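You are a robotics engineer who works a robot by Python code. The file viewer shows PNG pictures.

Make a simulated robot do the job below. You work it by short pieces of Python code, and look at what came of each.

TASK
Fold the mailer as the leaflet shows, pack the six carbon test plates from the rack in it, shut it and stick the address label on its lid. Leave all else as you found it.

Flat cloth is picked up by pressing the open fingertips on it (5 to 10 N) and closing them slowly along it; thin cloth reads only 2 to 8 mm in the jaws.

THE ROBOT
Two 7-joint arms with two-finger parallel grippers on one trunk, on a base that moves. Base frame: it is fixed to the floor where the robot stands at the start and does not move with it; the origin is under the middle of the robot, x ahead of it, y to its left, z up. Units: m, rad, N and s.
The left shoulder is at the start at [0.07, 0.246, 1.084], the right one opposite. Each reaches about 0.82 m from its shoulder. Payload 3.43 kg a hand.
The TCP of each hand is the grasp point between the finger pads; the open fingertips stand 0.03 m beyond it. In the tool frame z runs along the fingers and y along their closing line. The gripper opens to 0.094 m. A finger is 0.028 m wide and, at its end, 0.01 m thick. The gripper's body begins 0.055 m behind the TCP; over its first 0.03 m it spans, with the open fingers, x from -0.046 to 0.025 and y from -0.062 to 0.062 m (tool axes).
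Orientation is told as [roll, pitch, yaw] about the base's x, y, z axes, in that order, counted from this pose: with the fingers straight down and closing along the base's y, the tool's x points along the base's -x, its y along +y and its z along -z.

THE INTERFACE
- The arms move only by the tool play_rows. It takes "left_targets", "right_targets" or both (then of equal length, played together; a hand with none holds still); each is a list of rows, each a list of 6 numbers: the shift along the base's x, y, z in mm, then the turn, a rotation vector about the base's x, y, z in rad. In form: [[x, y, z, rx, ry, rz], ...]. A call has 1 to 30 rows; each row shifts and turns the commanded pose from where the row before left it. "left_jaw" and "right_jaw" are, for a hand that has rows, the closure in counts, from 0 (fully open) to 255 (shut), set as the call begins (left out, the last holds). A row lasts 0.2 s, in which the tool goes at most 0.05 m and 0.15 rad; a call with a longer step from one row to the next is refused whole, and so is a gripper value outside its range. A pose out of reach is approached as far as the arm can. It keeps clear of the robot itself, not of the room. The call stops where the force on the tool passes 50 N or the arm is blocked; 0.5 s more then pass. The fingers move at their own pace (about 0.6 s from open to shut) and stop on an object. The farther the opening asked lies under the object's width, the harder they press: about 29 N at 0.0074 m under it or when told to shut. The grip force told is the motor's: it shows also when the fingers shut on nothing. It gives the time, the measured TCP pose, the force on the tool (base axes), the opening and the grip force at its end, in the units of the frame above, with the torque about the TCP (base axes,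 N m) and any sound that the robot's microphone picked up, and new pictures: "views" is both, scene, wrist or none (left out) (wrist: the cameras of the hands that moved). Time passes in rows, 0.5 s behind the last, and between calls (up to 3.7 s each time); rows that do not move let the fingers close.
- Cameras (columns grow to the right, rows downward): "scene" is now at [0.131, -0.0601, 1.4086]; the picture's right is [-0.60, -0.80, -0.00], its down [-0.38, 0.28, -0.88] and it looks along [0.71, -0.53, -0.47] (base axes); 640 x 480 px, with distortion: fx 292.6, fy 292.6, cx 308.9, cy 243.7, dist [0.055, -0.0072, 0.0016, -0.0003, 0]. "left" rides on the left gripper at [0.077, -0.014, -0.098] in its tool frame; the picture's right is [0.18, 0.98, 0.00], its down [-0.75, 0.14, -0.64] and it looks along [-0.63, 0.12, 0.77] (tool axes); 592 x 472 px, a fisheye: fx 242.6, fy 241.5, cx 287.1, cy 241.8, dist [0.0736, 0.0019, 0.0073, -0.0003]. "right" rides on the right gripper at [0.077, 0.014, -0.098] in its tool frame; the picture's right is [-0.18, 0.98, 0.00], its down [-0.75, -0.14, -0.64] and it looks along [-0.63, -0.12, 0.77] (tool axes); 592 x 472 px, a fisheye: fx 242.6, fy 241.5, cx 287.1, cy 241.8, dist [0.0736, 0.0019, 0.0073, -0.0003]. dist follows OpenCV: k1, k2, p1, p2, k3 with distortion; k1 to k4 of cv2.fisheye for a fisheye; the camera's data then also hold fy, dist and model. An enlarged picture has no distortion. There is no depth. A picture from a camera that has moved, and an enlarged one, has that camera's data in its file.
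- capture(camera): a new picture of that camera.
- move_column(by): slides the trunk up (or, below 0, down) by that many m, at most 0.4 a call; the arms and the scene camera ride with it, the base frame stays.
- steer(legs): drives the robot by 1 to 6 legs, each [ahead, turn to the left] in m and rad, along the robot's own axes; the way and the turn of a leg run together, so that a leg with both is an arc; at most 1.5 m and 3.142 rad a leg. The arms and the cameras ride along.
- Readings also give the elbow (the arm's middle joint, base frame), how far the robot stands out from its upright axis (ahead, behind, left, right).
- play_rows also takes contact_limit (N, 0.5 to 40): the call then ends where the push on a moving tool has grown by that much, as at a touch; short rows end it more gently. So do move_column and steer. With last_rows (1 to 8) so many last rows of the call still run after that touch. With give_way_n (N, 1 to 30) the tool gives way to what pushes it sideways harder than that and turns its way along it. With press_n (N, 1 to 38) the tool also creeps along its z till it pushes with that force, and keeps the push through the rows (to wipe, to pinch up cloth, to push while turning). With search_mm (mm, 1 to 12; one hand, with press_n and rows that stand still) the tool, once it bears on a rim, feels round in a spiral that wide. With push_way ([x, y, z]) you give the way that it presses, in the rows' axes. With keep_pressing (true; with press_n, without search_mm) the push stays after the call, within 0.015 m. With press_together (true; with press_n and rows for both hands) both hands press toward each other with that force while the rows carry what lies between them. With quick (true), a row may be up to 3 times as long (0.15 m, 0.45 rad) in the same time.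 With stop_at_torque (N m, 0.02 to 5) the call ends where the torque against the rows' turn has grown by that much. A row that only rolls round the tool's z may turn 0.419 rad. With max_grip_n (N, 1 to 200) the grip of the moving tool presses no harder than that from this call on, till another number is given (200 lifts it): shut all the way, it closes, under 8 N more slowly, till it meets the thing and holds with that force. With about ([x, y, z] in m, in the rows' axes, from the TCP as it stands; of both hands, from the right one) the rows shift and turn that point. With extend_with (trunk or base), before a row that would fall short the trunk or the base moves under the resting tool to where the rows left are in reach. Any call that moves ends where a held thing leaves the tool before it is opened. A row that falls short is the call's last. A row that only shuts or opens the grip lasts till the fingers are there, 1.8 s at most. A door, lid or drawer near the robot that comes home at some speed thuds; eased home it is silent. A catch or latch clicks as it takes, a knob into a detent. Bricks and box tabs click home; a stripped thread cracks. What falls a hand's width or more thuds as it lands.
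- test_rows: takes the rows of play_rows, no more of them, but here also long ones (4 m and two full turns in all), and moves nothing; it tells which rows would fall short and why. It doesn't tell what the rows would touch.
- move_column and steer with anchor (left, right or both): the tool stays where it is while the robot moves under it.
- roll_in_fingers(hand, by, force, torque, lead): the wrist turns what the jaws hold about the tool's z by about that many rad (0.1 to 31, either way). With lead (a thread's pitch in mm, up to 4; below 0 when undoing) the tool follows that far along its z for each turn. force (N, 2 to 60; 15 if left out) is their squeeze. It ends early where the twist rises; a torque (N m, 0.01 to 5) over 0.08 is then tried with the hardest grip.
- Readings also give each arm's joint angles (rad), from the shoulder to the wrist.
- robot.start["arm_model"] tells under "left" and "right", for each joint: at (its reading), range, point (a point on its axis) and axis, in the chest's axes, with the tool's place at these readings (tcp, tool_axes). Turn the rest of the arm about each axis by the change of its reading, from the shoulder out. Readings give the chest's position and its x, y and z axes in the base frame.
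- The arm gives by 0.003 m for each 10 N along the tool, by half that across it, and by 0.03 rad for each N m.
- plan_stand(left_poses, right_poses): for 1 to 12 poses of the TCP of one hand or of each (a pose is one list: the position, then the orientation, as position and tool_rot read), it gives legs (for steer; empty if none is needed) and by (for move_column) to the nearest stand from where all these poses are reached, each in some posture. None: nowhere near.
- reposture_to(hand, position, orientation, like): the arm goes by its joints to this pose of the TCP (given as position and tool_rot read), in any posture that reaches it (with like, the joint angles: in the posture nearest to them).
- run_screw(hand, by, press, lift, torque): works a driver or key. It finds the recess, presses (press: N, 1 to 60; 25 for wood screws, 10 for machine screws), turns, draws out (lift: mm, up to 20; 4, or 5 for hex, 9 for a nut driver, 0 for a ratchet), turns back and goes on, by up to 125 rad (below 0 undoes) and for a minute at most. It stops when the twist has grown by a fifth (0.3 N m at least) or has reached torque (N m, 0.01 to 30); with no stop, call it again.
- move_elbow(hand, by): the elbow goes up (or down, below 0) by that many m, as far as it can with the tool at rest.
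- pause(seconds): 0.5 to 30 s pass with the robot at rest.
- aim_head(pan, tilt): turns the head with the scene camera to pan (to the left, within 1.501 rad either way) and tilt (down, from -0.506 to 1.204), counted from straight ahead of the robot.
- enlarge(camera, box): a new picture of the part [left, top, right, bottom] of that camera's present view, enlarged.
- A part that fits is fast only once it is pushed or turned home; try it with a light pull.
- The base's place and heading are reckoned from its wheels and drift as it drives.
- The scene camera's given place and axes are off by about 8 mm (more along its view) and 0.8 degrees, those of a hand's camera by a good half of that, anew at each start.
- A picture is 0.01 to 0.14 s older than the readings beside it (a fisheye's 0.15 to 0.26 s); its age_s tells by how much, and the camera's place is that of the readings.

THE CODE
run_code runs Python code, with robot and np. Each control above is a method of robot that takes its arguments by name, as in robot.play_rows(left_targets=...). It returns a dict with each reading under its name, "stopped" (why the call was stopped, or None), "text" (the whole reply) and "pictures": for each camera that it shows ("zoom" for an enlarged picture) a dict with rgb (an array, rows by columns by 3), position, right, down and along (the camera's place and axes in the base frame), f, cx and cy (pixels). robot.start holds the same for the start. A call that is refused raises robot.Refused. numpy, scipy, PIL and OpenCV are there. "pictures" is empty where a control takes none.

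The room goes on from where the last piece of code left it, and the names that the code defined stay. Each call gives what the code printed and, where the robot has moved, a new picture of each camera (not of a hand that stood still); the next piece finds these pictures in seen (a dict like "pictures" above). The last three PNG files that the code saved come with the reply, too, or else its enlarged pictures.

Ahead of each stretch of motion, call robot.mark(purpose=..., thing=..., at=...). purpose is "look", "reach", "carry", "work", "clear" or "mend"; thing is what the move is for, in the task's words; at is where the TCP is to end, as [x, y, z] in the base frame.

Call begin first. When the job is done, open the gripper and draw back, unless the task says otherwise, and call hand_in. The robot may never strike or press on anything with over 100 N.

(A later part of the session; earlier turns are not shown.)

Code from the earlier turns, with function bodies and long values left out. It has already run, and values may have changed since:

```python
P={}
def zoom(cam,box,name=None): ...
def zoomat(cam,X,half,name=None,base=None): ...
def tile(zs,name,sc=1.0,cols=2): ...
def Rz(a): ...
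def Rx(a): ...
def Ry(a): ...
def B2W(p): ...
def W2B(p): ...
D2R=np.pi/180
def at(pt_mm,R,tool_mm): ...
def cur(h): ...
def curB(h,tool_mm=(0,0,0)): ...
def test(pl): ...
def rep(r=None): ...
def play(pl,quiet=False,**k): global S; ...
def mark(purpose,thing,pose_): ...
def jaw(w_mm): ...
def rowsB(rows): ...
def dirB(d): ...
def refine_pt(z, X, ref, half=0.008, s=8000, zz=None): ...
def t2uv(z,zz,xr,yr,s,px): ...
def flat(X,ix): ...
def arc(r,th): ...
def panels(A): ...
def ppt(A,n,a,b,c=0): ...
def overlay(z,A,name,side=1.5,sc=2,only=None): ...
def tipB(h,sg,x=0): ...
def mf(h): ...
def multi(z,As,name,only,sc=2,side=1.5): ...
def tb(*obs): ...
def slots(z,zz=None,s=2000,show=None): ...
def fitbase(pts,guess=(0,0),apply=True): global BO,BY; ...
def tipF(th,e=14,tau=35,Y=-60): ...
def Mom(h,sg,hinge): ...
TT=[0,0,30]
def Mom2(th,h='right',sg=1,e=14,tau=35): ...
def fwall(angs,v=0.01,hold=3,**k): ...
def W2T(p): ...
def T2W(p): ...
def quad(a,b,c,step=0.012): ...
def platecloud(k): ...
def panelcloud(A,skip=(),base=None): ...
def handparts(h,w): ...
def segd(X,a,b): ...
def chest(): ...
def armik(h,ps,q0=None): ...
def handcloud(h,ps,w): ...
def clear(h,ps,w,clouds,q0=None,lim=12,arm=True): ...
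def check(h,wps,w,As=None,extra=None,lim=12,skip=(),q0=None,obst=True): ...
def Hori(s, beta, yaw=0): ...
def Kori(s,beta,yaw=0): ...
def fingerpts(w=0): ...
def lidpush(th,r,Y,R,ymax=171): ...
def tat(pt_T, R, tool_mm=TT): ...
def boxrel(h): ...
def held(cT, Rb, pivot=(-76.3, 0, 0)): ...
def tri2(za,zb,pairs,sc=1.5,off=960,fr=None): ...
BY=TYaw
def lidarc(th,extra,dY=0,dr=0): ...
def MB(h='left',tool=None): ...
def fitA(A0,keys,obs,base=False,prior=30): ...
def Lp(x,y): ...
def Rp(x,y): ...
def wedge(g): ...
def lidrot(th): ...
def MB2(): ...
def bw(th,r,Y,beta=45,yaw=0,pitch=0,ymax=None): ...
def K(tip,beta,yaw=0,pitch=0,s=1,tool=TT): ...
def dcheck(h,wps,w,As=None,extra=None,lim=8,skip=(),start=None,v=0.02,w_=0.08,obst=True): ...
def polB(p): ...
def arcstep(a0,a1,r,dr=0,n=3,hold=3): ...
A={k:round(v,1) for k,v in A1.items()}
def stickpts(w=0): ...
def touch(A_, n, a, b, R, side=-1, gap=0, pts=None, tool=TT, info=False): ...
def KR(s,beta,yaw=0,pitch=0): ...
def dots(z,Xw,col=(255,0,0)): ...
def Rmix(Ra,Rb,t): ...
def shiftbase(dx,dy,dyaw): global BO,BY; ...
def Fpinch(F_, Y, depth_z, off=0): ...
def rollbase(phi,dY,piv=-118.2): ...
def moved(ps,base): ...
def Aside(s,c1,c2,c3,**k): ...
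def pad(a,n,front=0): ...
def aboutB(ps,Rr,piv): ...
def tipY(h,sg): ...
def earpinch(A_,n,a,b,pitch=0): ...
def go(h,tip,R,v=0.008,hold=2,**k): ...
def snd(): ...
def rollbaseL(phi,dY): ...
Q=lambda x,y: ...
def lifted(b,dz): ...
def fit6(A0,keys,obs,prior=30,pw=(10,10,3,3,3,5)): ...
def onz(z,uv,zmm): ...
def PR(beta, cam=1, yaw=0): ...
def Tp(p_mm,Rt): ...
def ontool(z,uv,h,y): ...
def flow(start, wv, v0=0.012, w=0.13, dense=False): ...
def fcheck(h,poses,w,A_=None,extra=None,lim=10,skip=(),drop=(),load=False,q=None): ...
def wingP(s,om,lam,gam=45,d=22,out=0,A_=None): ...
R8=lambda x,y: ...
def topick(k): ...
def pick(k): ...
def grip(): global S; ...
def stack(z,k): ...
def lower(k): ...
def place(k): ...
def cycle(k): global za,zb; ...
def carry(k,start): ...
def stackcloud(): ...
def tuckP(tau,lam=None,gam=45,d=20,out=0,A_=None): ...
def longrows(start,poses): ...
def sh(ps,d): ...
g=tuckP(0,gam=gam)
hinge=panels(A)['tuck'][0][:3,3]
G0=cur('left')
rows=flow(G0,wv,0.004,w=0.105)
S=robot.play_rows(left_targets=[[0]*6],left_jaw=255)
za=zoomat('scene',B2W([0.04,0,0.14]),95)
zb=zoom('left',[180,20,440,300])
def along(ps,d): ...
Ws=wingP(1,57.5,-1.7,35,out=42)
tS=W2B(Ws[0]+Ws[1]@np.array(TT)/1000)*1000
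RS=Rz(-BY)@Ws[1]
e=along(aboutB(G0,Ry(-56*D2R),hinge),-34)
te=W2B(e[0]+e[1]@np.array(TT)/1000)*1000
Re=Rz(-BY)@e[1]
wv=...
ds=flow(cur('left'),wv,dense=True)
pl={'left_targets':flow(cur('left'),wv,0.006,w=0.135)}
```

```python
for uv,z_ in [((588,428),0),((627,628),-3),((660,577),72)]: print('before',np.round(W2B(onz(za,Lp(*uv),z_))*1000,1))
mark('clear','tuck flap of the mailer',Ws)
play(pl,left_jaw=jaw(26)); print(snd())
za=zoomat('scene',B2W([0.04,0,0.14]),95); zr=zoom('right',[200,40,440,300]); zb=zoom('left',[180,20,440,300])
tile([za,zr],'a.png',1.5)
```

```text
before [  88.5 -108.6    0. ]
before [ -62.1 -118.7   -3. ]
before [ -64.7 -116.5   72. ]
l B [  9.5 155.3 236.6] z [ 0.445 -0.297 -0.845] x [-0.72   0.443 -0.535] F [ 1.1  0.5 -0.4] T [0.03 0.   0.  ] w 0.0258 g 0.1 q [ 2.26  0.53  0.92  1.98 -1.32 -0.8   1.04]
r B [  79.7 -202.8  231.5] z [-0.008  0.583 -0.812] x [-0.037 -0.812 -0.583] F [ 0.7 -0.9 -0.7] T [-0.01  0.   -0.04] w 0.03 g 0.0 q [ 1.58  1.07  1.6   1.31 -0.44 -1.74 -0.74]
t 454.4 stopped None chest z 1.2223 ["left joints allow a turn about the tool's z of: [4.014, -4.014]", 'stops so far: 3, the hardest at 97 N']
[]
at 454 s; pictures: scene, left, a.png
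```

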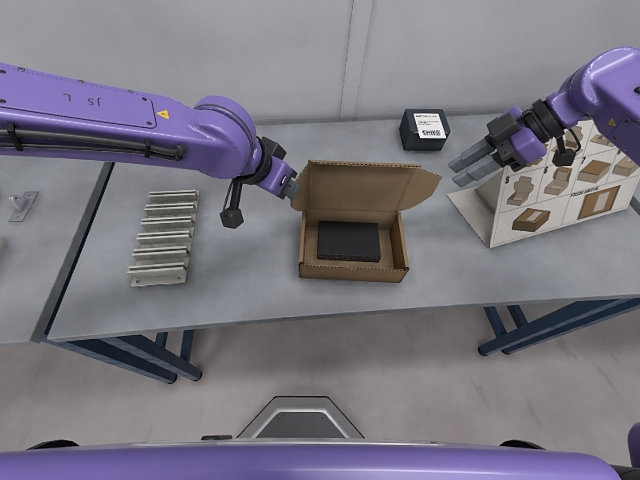

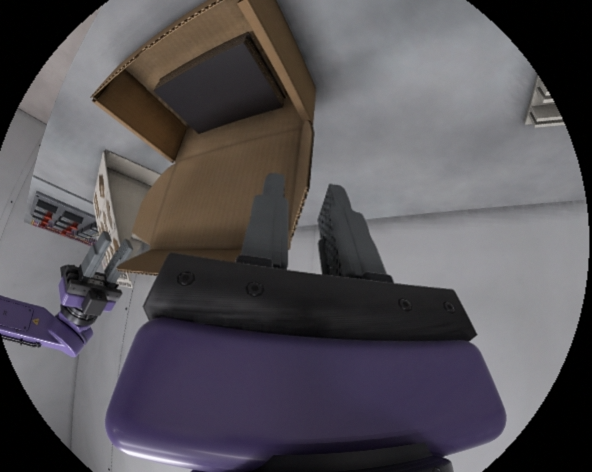

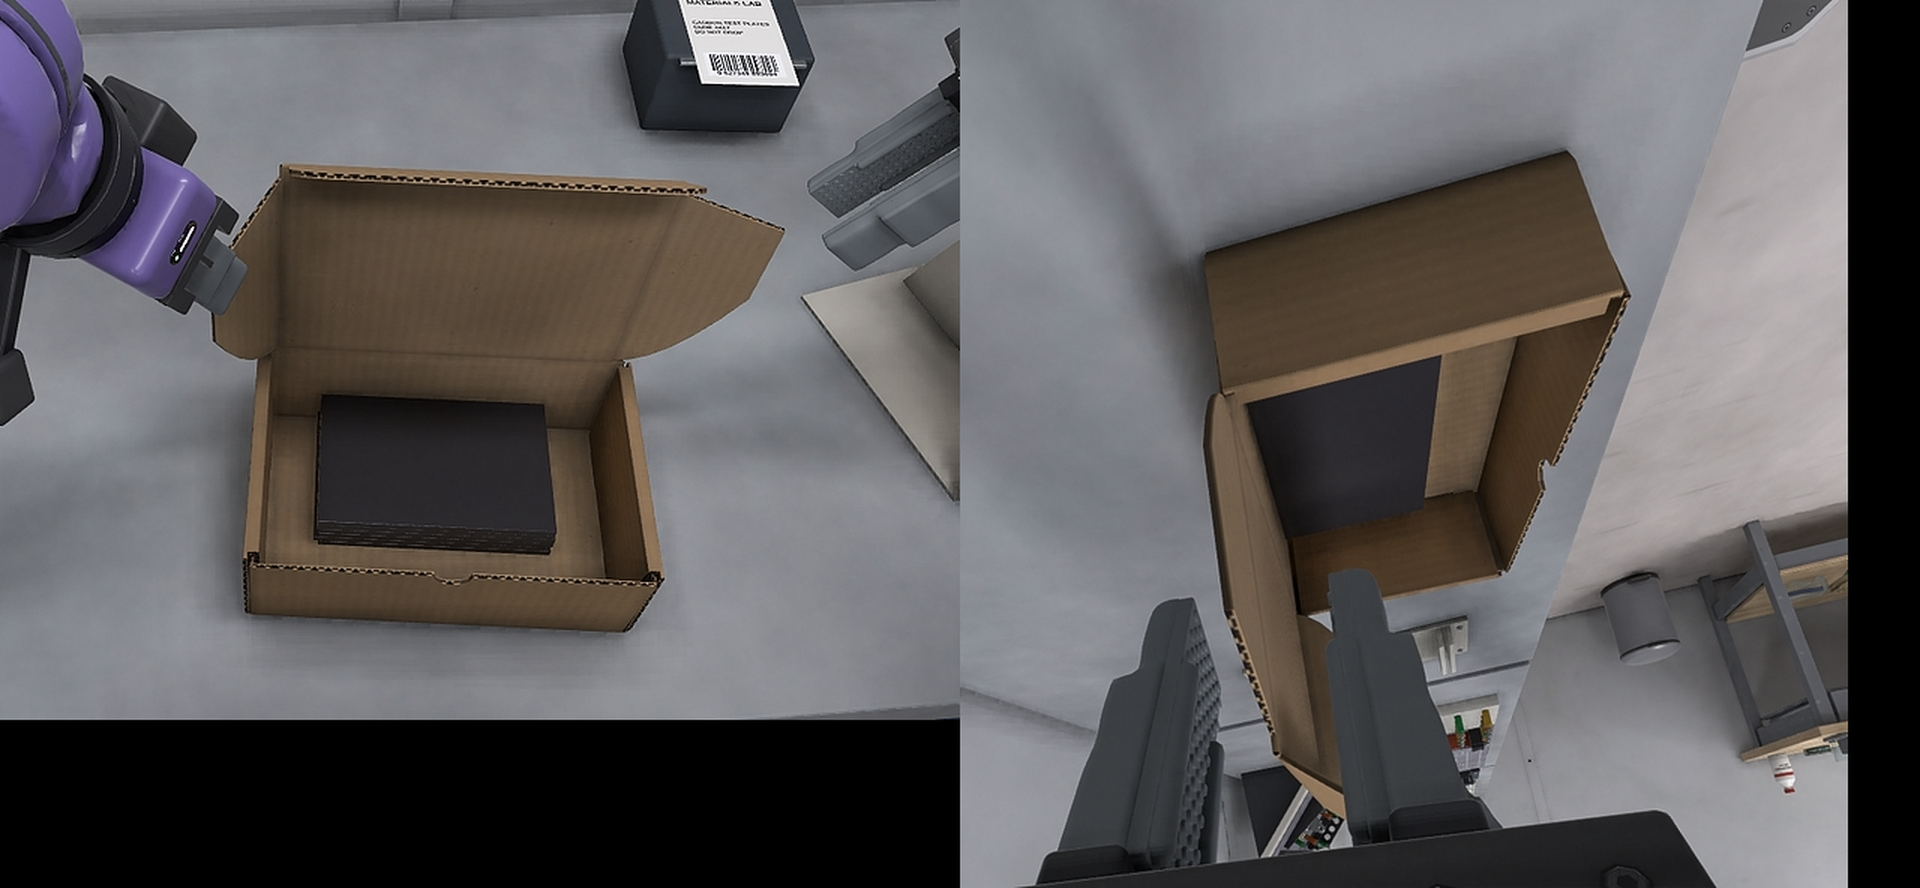

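```python
obs=[(za,Lp(281,166),'lid',(149,107,0)),(za,Lp(783,230),'wr',(120.5,-63.5,0)),(za,Lp(749,298),'wr',(64.5,-63.5,0)),(za,Lp(214,340),'wl',(64.5,63.5,0)),
(za,Lp(273,415),'base',(74.8,110,1.5)),(za,Lp(589,429),'base',(74.8,-110,1.5)),(za,Lp(453,575),'F',(-72.6,0,0)),(za,Lp(246,557),'ol',(-77.3,72.8,0)),(za,Lp(661,578),'or',(-77.3,-72.8,0)),(za,Lp(706,190),'tuck',(46,-102,0)),
(zr,Rp(1228,612),'wr',(120.5,-63.5,0)),(zr,Rp(1277,753),'lid',(149,-107,0)),(zr,Rp(1206,253),'or',(77.3,0,-1.5)),(zr,Rp(1567,151),'or',(-77.3,0,-1.5)),(zr,Rp(1222,392),'or',(77.3,-72.8,-1.5)),(zr,Rp(1624,290),'or',(-77.3,-72.8,-1.5)),(zr,Rp(1502,573),'F',(-72.6,115,0)),(zr,Rp(1338,815),'tuck',(46,-102,0))]
A1,x=fitA(dict(A,tuck=45),['F','B','lid','tuck','wl','wr'],obs,base=True)
shiftbase(*x[-3:]); A.update(A1); L0_=A['lid']
for d,gr,le in ((55,32,40),(65,32,40),(65,35,42)):
    gl=35; lam=[L0_+(le-L0_)*t for t in (0.33,0.66,1)]
    pl_=[wingP(1,57.5,L0_,gl,out=40),wingP(1,57.5,L0_,gl),wingP(1,70,L0_,gl),wingP(1,82,L0_,gl),wingP(1,94,L0_,gl)]+[wingP(1,94,l,gl) for l in lam]+[wingP(1,94,le,gl,out=32)]
    pr_=[wingP(-1,1.2,L0_,gr,out=35),wingP(-1,1.2,L0_,gr)]+[wingP(-1,o,L0_,gr) for o in (30,60,94)]+[wingP(-1,94,l,gr) for l in lam]+[wingP(-1,94,le,gr,out=30)]
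    print(d,gr,le,robot.test_rows(left_targets=longrows(cur('left'),[sh(p,d) for p in pl_]),right_targets=longrows(cur('right'),[sh(p,d) for p in pr_]))['text'])
check('right',[sh(p,65) for p in pr_],3,None,obst=False)
check('right',pr_,3,[dict(A,wr=o,lid=l) for o,l in [(1,L0_),(1,L0_),(30,L0_),(60,L0_),(94,L0_)]+[(94,l) for l in lam+[le]]],lim=25,skip=('wr',))
```

```text
{'F': 87.7, 'B': 96.4, 'lid': -12.8, 'tuck': 55.2, 'wl': 57.4, 'wr': 1.8, 'dx': 15.0, 'dy': 1.8, 'dyaw': -0.0} res mm [ 3.4  1.4  3.5  0.4  1.5  1.   3.4  1.   1.3  6.1  1.8  5.6  1.9  3.1  2.   2.   3.3 11.9]
55 32 40 every row is in reach
65 32 40 every row is in reach
65 35 42 every row is in reach
0 ok [ 1.59  0.57  1.58  0.52 -0.28 -2.06 -0.79] 
1 ok [ 1.54  0.6   1.57  0.64 -0.33 -1.93 -0.82] 
2 ok [ 1.64  0.98  1.45  1.36 -0.71 -1.34 -0.34] 
3 ok [ 1.82  1.07  1.26  1.74 -1.21 -1.11  0.5 ] 
4 ok [ 1.95  0.85  1.12  1.83 -1.47 -1.33  1.54] 
5 ok [ 1.91  1.    1.02  2.16 -2.07 -1.29  1.94] 
6 ok [ 1.71  1.03  0.93  2.29 -2.68 -1.46  2.36] 
7 NOIK [ 1.68  0.74  0.63  2.18 -2.83 -1.93  2.97] any/table:6
8 NOIK [ 1.64  0.79  0.64  2.26 -2.83 -2.03  2.97] any/table:10
0 ok [ 1.59  0.94  1.58  1.15 -0.37 -1.85 -0.69] 
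1 ok [ 1.54  0.94  1.57  1.2  -0.43 -1.74 -0.72] 
2 ok [ 1.61  1.2   1.5   1.68 -0.81 -1.31 -0.22] 
3 ok [ 1.72  1.27  1.4   2.01 -1.31 -1.2   0.64] 
4 ok [ 1.81  1.04  1.32  2.1  -1.52 -1.54  1.7 ] body/tuck:20 sbox/tuck:20
5 ok [ 1.71  1.17  1.22  2.4  -2.1  -1.5   2.  ] body/tuck:20 sbox/tuck:20
6 NOIK [ 1.5   1.18  1.05  2.48 -2.76 -1.62  2.35] body/tuck:20 sbox/tuck:20
7 NOIK [ 1.56  0.84  0.66  2.34 -2.83 -2.14  2.97] tip-/ir:15 tip-/or:15 tip-/sr:15 fing-/ir:16 fing-/or:16 fing-/sr:16 fing-/F:18 tip-/efr:18 fing+/F:19
8 NOIK [ 1.49  0.88  0.69  2.42 -2.83 -2.25  2.97] tip-/ir:18 tip-/sr:18 tip-/F:19 tip-/or:19 tip+/F:20 tip-/efr:20 tip+/ir:22 tip+/sr:22 fing-/F:23
at 454 s; pictures: scene
```

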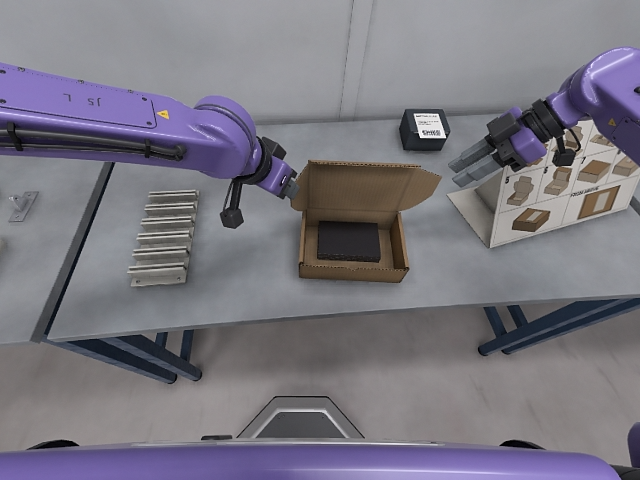

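```python
A.update(F=86.6,B=88.6,lid=-1.7,tuck=48,wl=57.5,wr=1.2)
obs2=[o for o in obs if o[2]!='tuck']+[(za,Lp(626,363),'B',(72.6,-115,0))]
A1,x=fitA(A,['F','B','lid','wl','wr'],obs2,base=True,prior=3)
zl=zoom('left',[80,0,360,290])
multi(za,[dict(A1,tuck=t) for t in (45,52)],'a.png',['tuck','lid','wl','wr','B','base'],side=0); multi(zl,[dict(A1,tuck=t) for t in (45,52)],'b.png',['tuck','lid','wl','wr','B','base','ol','F'],side=0)
```

```text
{'F': 87.3, 'B': 89.9, 'lid': -1.0, 'wl': 56.9, 'wr': 0.3, 'dx': 0.2, 'dy': 0.1, 'dyaw': -0.2} res mm [1.2 0.8 1.3 0.6 1.7 0.7 3.2 1.6 1.3 1.  0.9 2.  3.  2.2 1.7 3.1 1.8]
at 454 s; pictures: a.png, b.png
```

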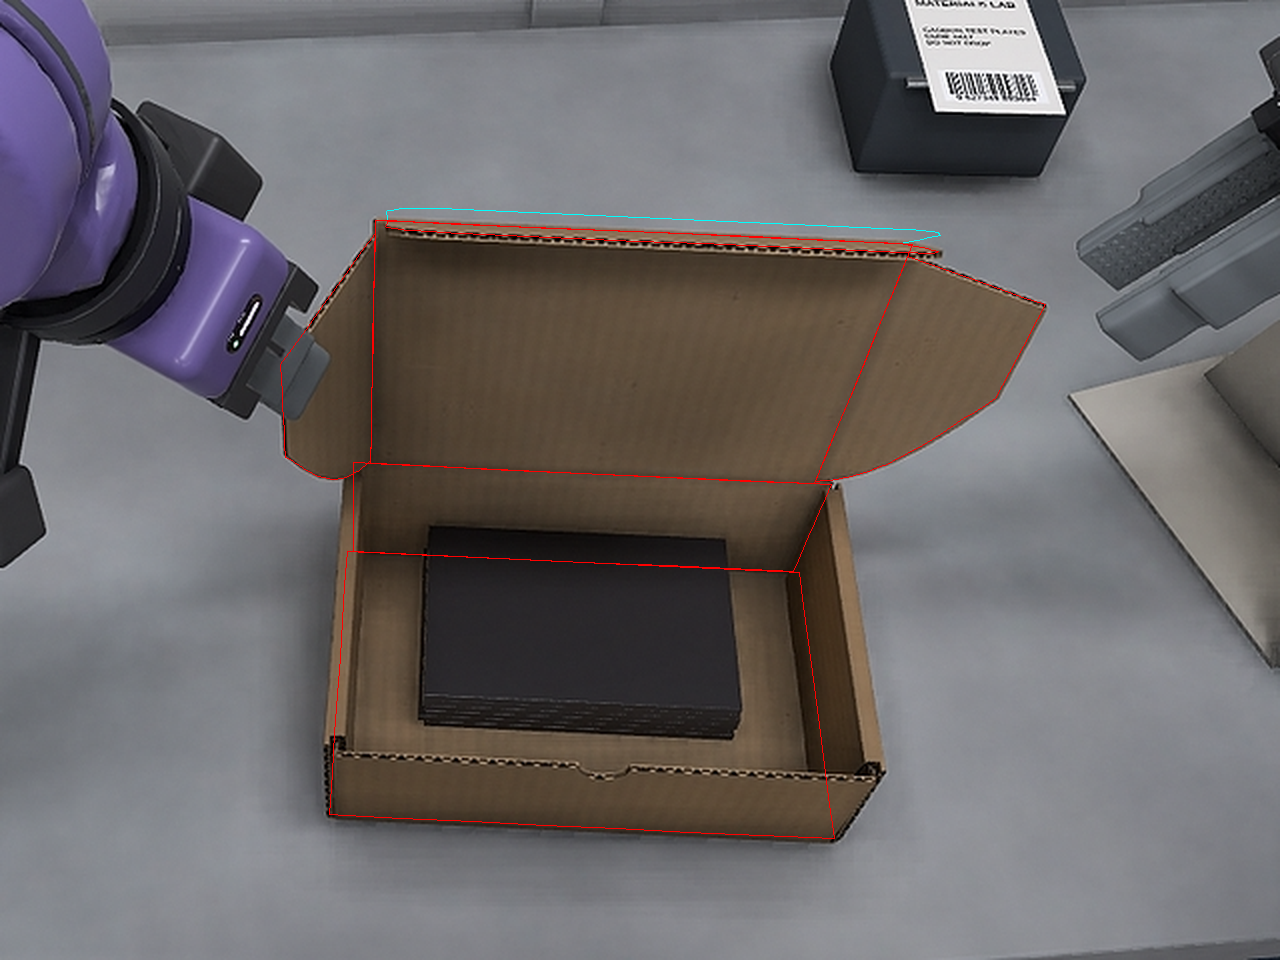

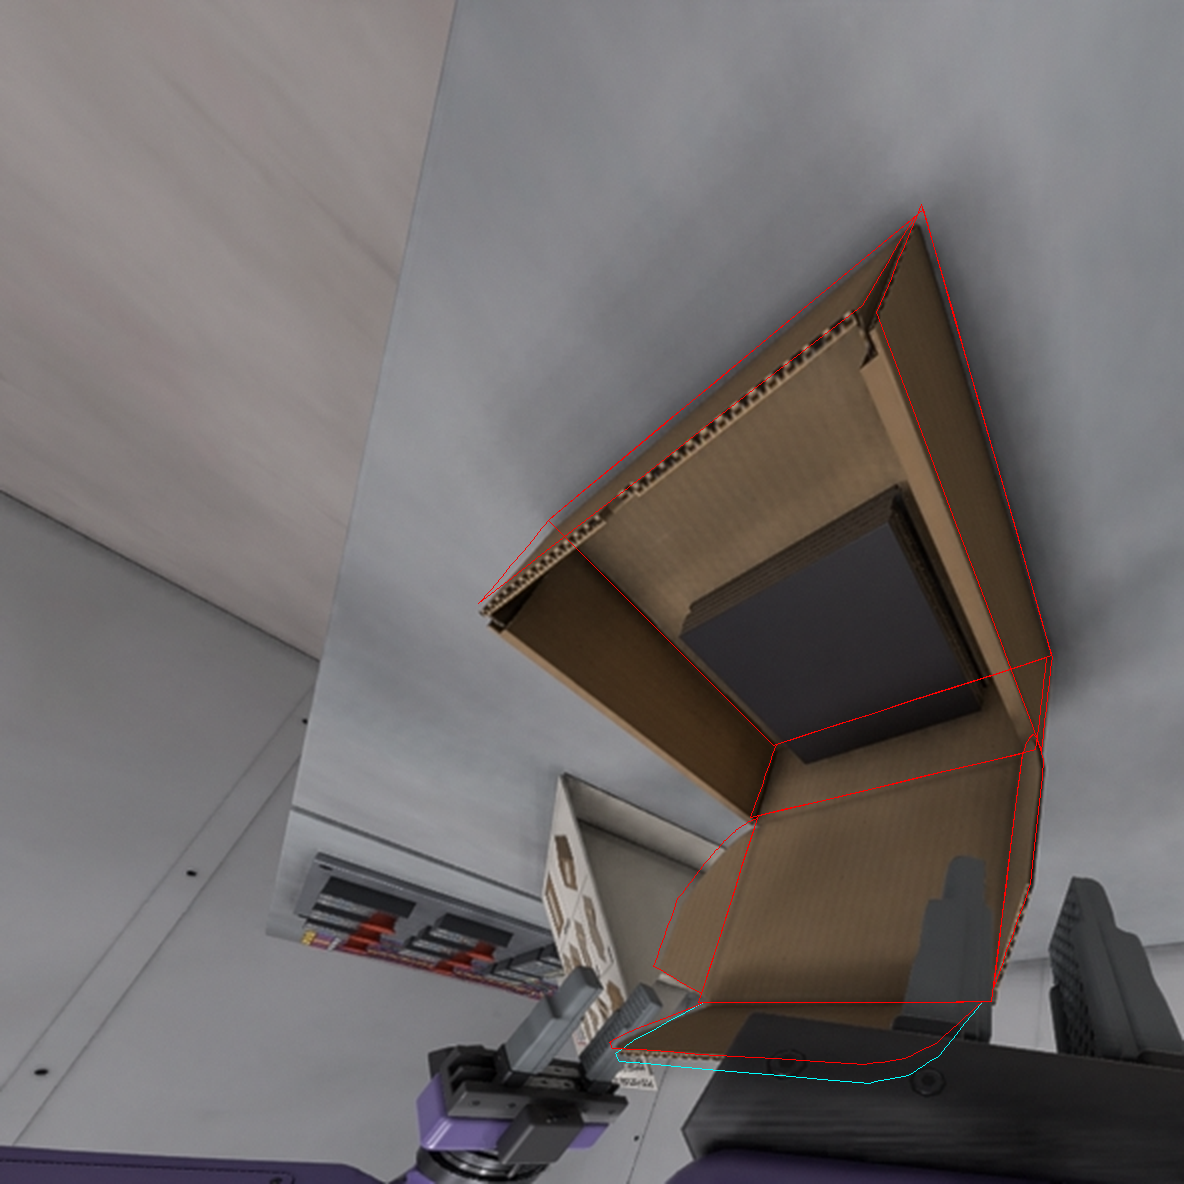

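```python
shiftbase(*x[-3:]); A.update(A1); A['tuck']=53
mark('reach','lid wings of the mailer',cur('right'))
S=robot.steer(legs=[[-0.055,0]],anchor='both'); rep(); print([l for l in S['text'].split('\n') if 'robot x' in l])
za=zoomat('scene',B2W([0.02,0,0.14]),90); zr=zoom('right',[200,40,440,300]); zl=zoom('left',[80,0,360,290])
tile([za,zr],'a.png',1.5); multi(zl,[A],'b.png',['tuck','lid','wl','wr','B','base','ol','F'],side=0); multi(za,[A],'c.png',['tuck','lid','wl','wr','B','base','F'],side=0)
```

```text
l B [ -2.  154.8 237.4] z [ 0.445 -0.294 -0.846] x [-0.723  0.44  -0.533] F [ 0.7 -0.   0.1] T [-0.   -0.01  0.02] w 0.0258 g 0.0 q [ 2.14  0.48  0.97  1.76 -1.22 -0.83  0.85]
r B [  69.6 -202.8  230.4] z [-0.012  0.584 -0.812] x [-0.032 -0.812 -0.583] F [0.  0.  0.3] T [-0.02  0.   -0.01] w 0.03 g 0.0 q [ 1.59  0.83  1.58  0.94 -0.37 -1.84 -0.82]
t 456.1 stopped None chest z 1.2226 ['stops so far: 3, the hardest at 97 N']
['robot x, y, heading: [0.2115, 0.1155, -0.405]']
at 456 s; pictures: scene, right, a.png, b.png, c.png
```

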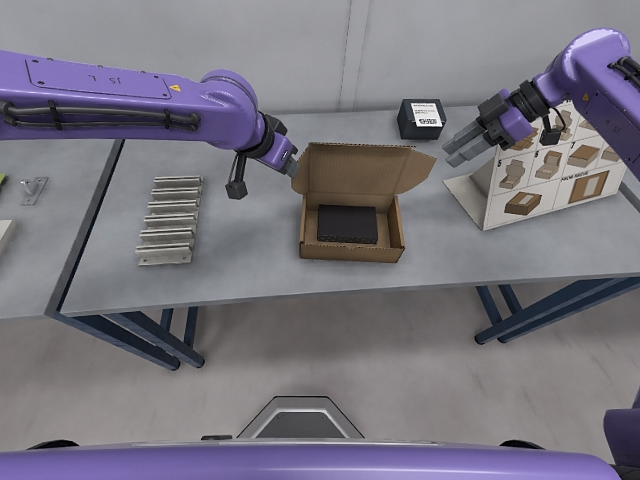

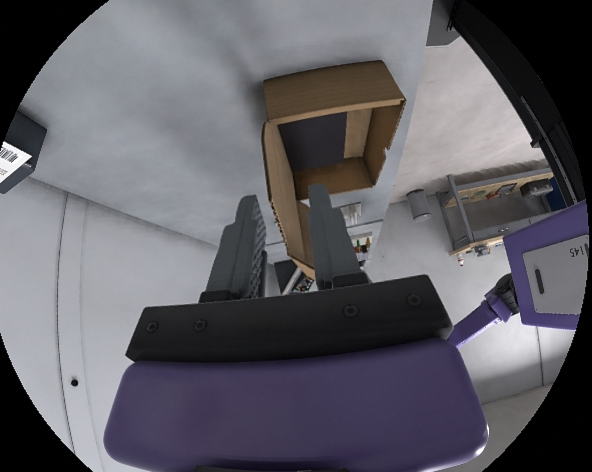

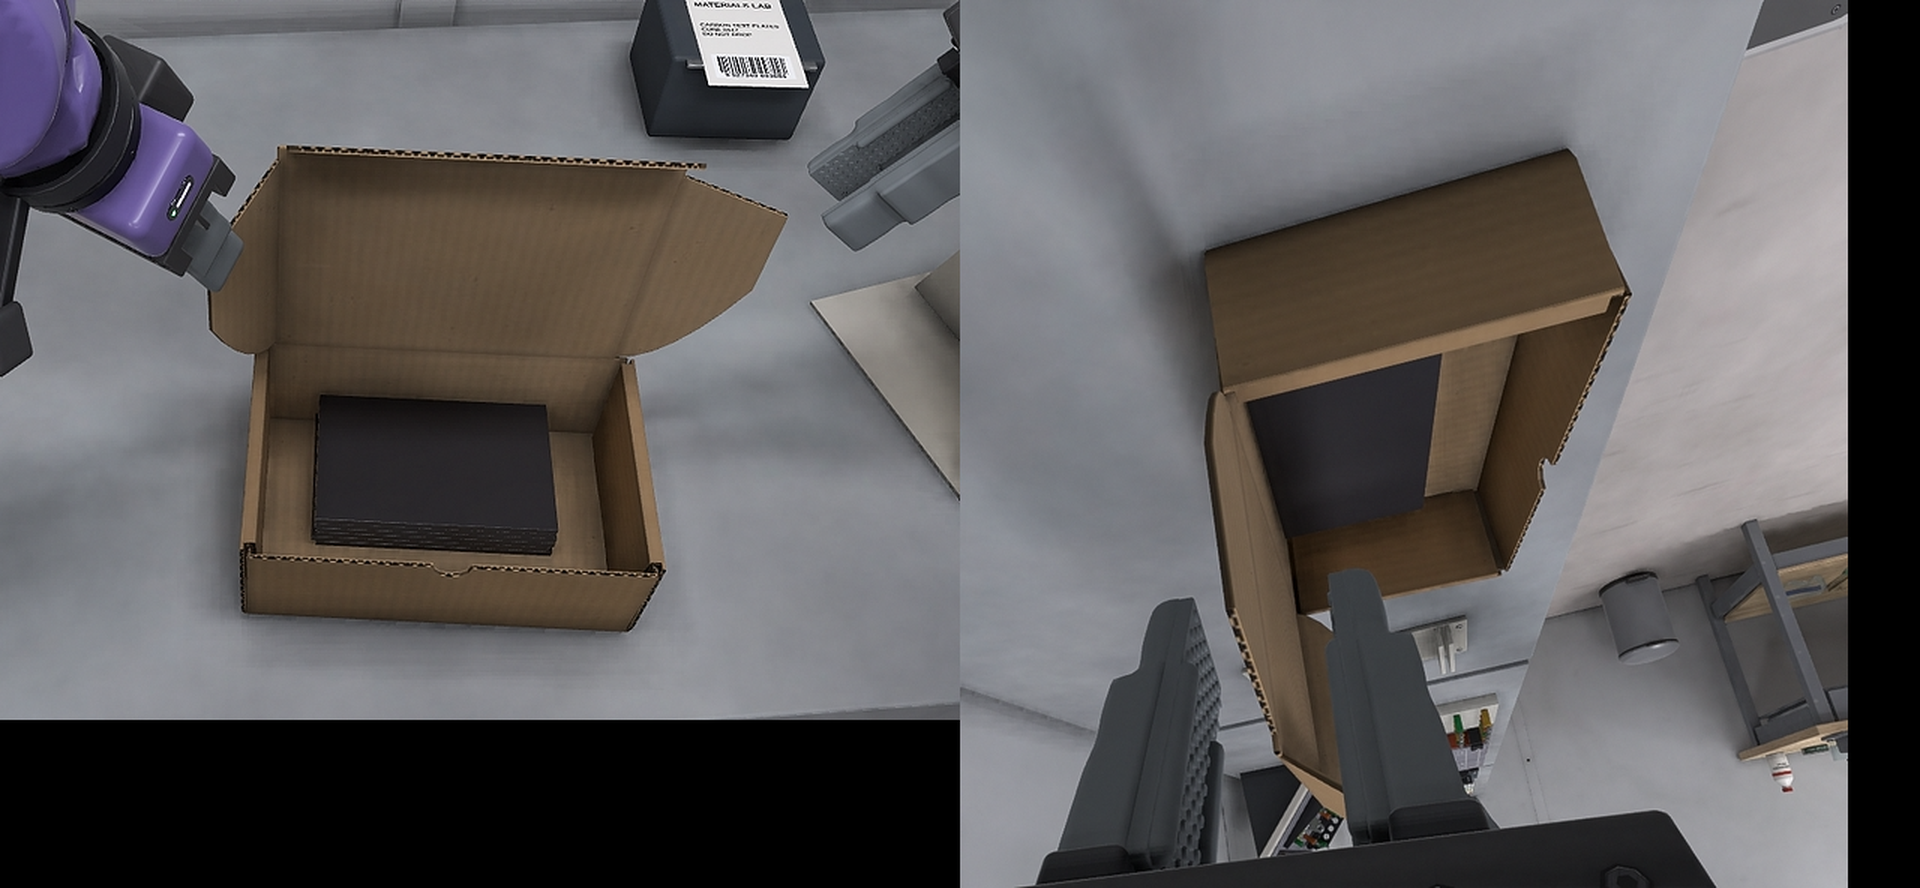

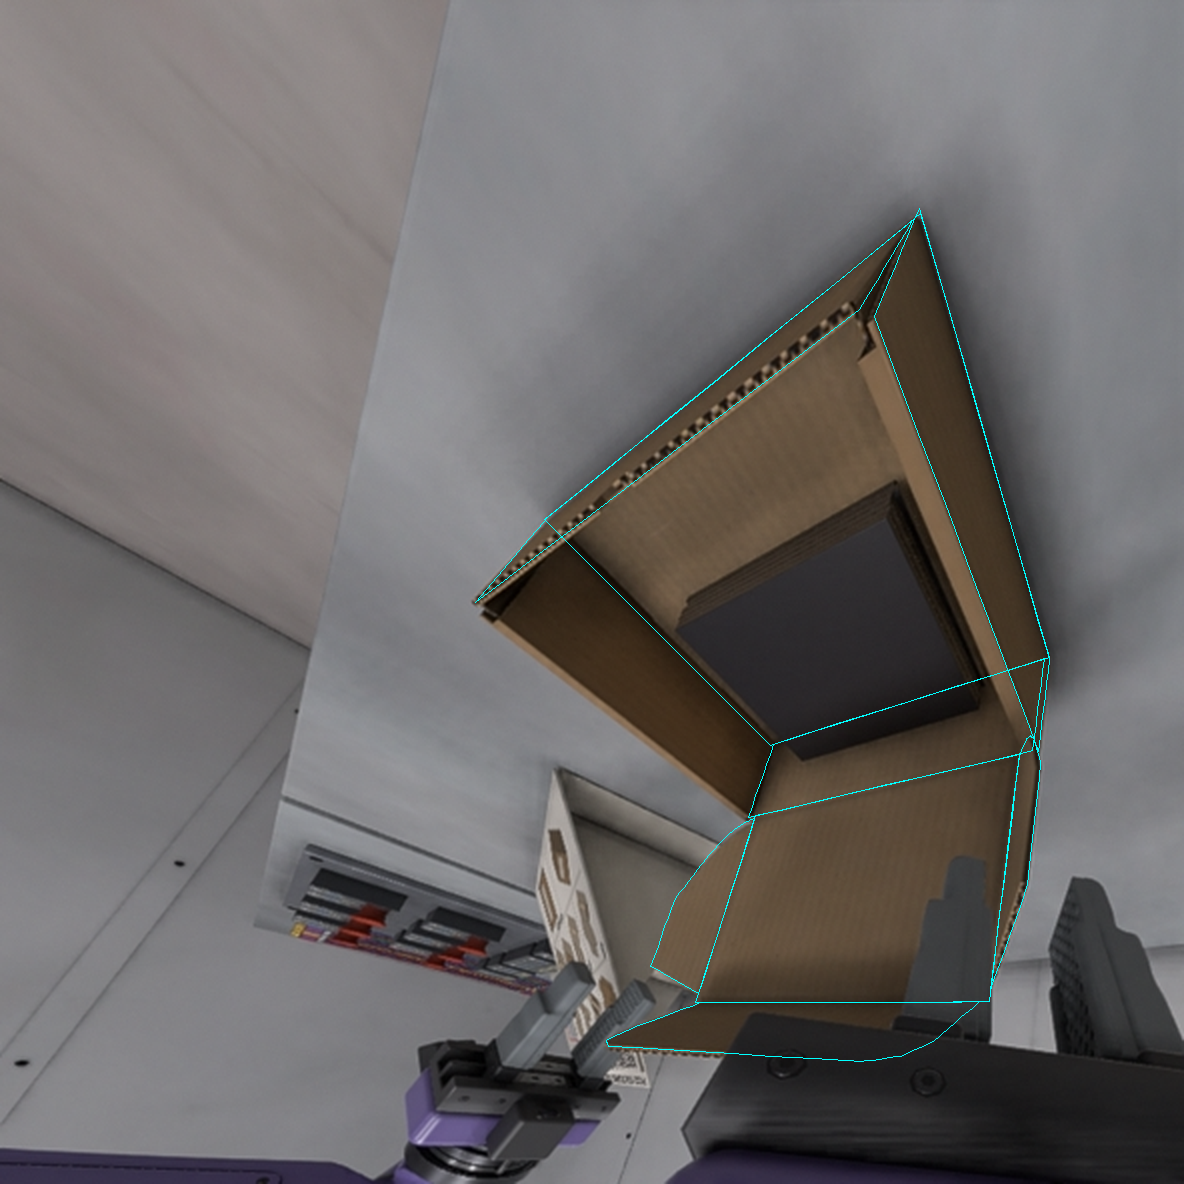

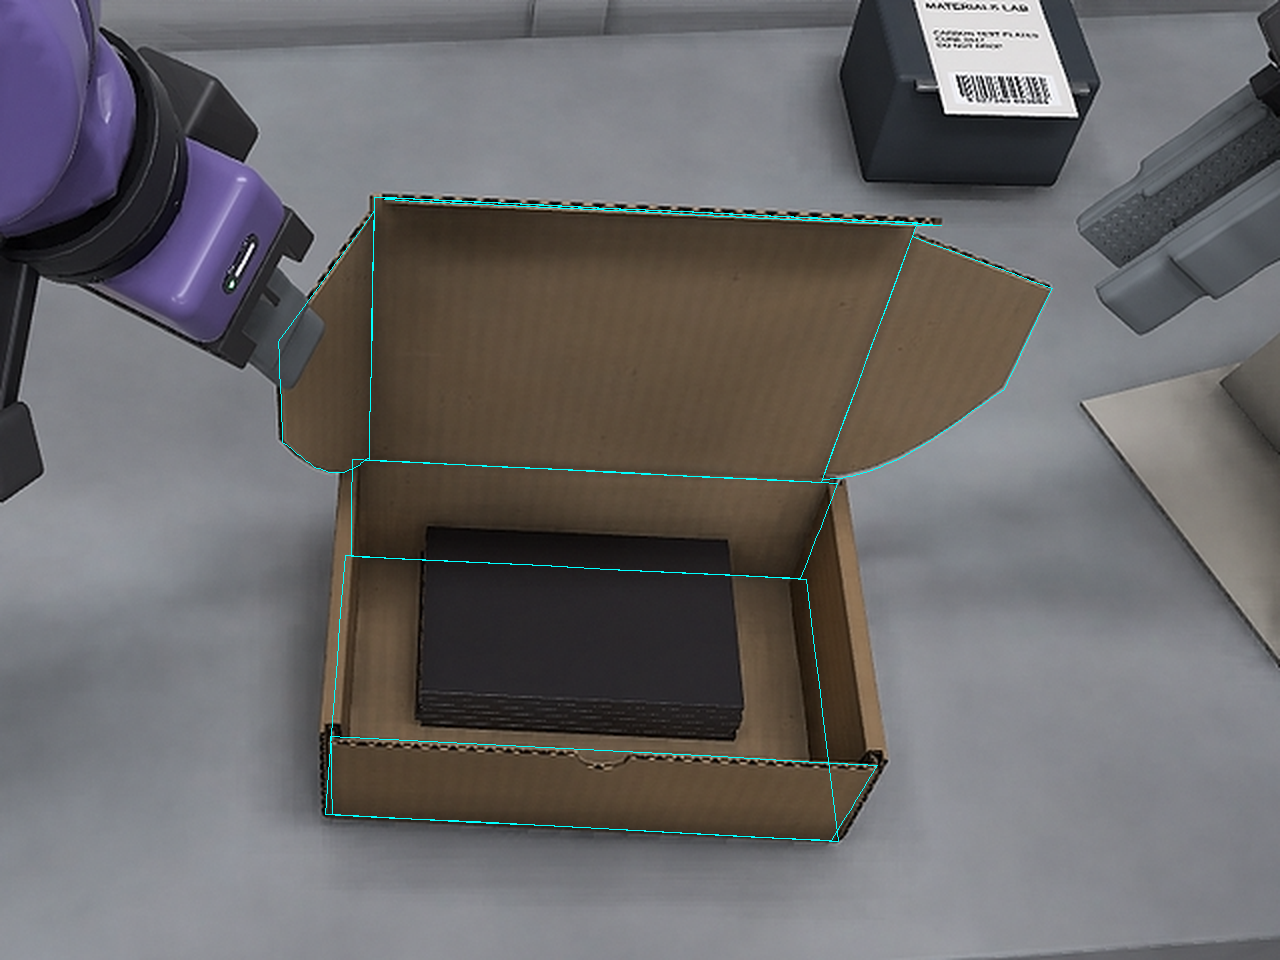

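```python
L0_=A['lid']; wl0,wr0=A['wl'],A['wr']
wvL=[(wingP(1,wl0,L0_,35,out=28),0.009),(wingP(1,wl0,L0_,35),0.005)]; wvR=[(wingP(-1,wr0,L0_,35,out=28),0.009),(wingP(-1,wr0,L0_,35),0.005)]
fcheck('left',flow(cur('left'),wvL,dense=True),26,A,lim=20); fcheck('right',flow(cur('right'),wvR,dense=True),30,A,lim=25)
a,b=flow(cur('left'),wvL,0.006),flow(cur('right'),wvR,0.006); n=max(len(a),len(b))
mark('reach','lid wings of the mailer',wvR[-1][0])
play({'left_targets':pad(a,n),'right_targets':pad(b,n)},quiet=True)
for h,w in (('left',wvL),('right',wvR)): print(h,'err',np.round((cur(h)[0]-w[-1][0][0])*1000@Rz(BY),1))
zr=zoom('right',[200,100,400,300]); zl=zoom('left',[200,100,400,300]); tile([zl,zr],'a.png',1.5)
```

```text
left 6 pts noik 0 q_end [ 2.04  0.42  0.96  1.67 -1.32 -0.73  0.83] tip-/wl:12@3 fing-/wl:13@4 tip+/wl:13@5 fing+/wl:13@5
right 6 pts noik 0 q_end [ 1.54  0.78  1.58  0.94 -0.44 -1.73 -0.87] tip+/wr:14@3 fing+/wr:15@4 tip-/wr:15@5 fing-/wr:15@5
left err [-0.3  0.4 -0.7]
right err [ 0.5 -1.4  0.5]
at 458 s; pictures: scene, right, left, a.png
```

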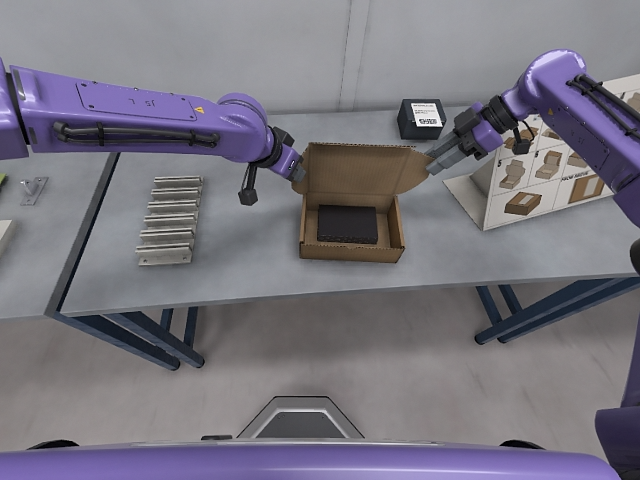

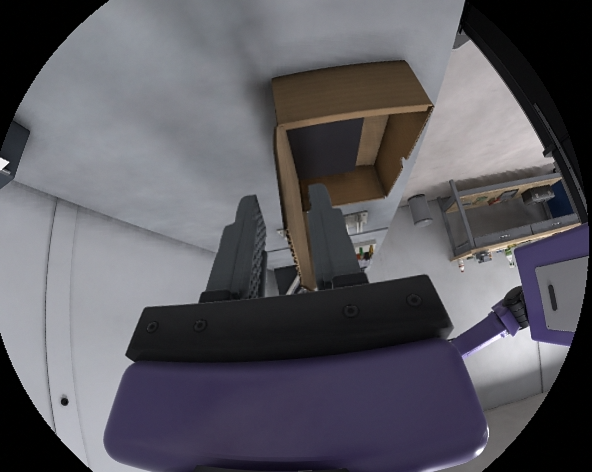

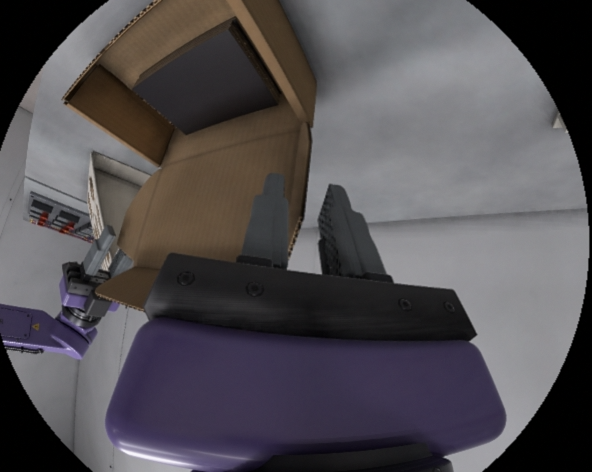

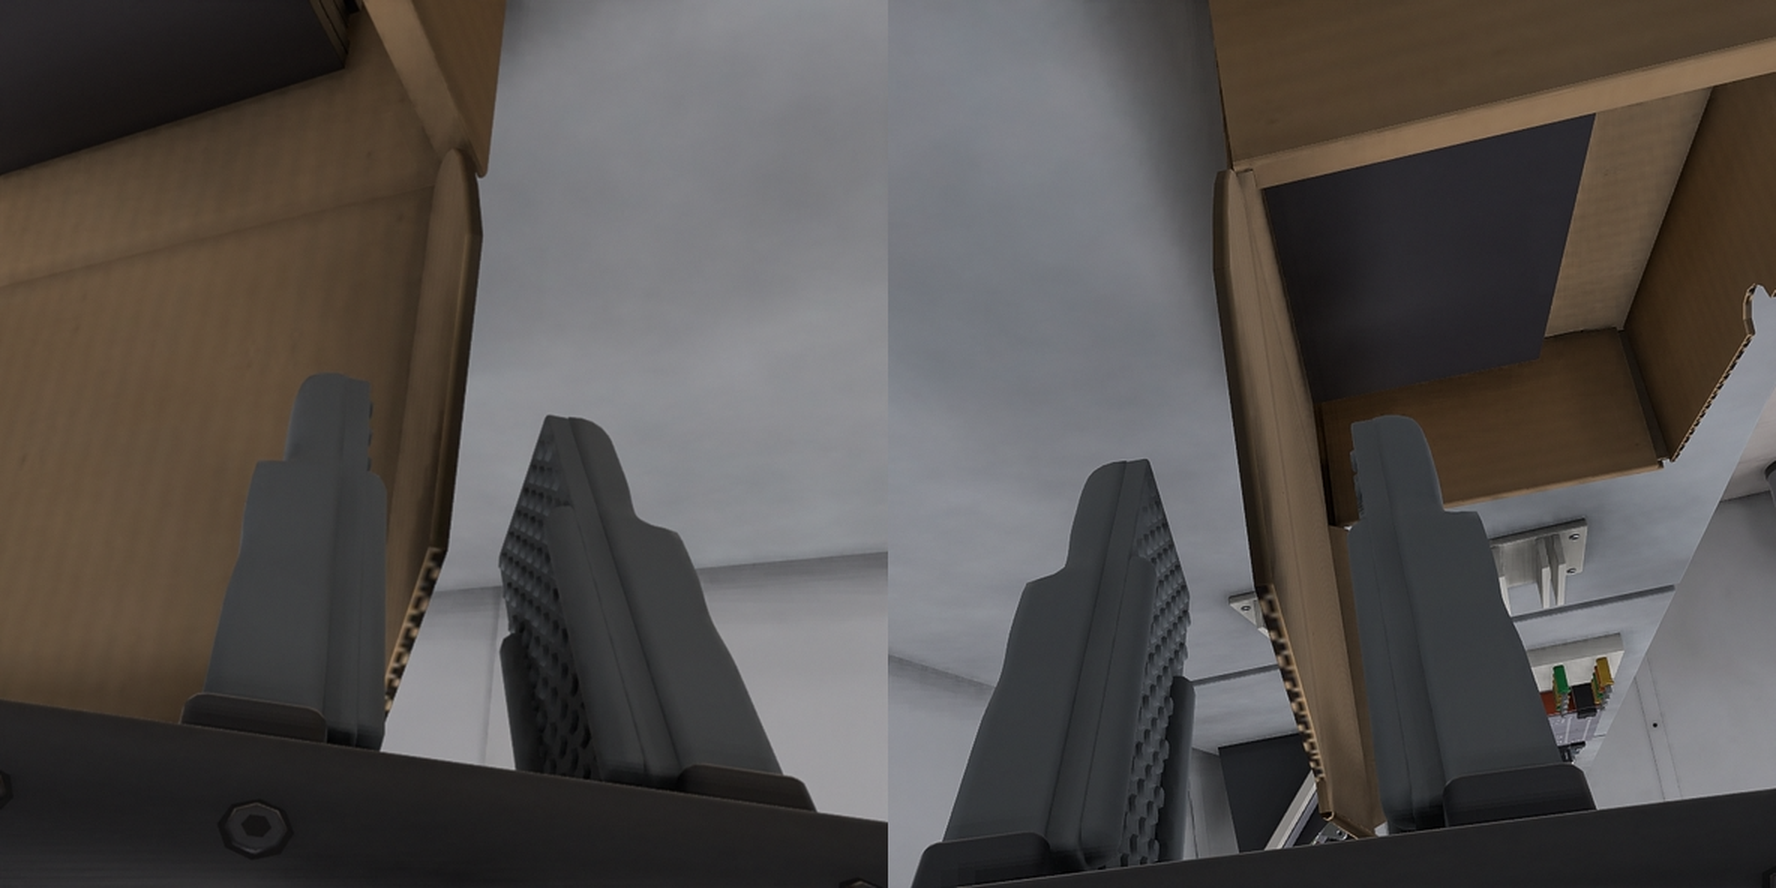

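```python
def rel(G,N0,N):   # carry the actual grip G along with the nominal pose N0 -> N
    Rr=N[1]@N0[1].T; return (N[0]+Rr@(G[0]-N0[0]),Rr@G[1])
def posrows(ps): return longrows(ps[0],ps[1:])
GL,GR=cur('left'),cur('right'); NL,NR=wingP(1,wl0,L0_,35),wingP(-1,wr0,L0_,35)
def both(seq): return {'left_targets':posrows([rel(GL,NL,wingP(1,a,l,35)) for a,b,l in seq]),'right_targets':posrows([rel(GR,NR,wingP(-1,b,l,35)) for a,b,l in seq])}
wt=np.r_[0.4,0.8,np.ones(13),0.8,0.5]; t=np.r_[0,np.cumsum(wt)]/wt.sum()
seq=[(wl0+(94-wl0)*u,wr0+(94-wr0)*u,L0_+ (6*max(0,(u-0.8)/0.2)**1.5)) for u in t]+[(94,94,8.5),(94,94,11),(94,94,12),(94,94,12)]
pl=both(seq); print(len(seq),np.abs(np.array(pl['right_targets'])).max(0)); test(pl)
mark('work','lid wings of the mailer',rel(GR,NR,wingP(-1,94,12,35)))
S=robot.play_rows(left_targets=[[0]*6],right_targets=[[0]*6],left_jaw=255,right_jaw=255); print(S['left_width'],S['right_width'])
if all(0.001<S[h+'_width']<0.008 for h in ('left','right')): play(pl)
za=zoomat('scene',B2W([0.03,0,0.10]),70); zr=zoom('right',[220,40,420,240]); zl=zoom('left',[180,40,380,240]); tile([zl,zr],'a.png',1.5)
multi(za,[dict(A,wl=94,wr=94,lid=12)],'b.png',['tuck','lid','wl','wr','B','base'],side=0)
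```

```text
22 [6.504  8.7486 5.1006 0.0267 0.0548 0.1055]
TEST 21 rows: every row is in reach
0.0021 0.0019
l B [-17.2 103.4 182.1] z [ 0.73   0.037 -0.683] x [-0.681 -0.053 -0.73 ] F [-0.6  0.7  2.8] T [-0.06  0.1  -0.04] w 0.0021 g 28.8 q [ 2.28 -0.09  0.72  1.8  -1.71 -0.94  2.37]
r B [ -18.6 -103.   182.9] z [ 0.733 -0.039 -0.679] x [-0.677  0.053 -0.734] F [ 1.3 -1.4  0.3] T [-0.26 -0.09 -0.01] w 0.0019 g 29.0 q [ 1.72  1.06  1.22  2.19 -2.1  -1.38  1.91]
t 463.2 stopped None chest z 1.2263 ["left joints allow a turn about the tool's z of: [3.665, -0.698]", "right joints allow a turn about the tool's z of: [1.222, -6.283]", 'stops so far: 3, the hardest at 97 N']
at 463 s; pictures: scene, right, left, a.png, b.png
```

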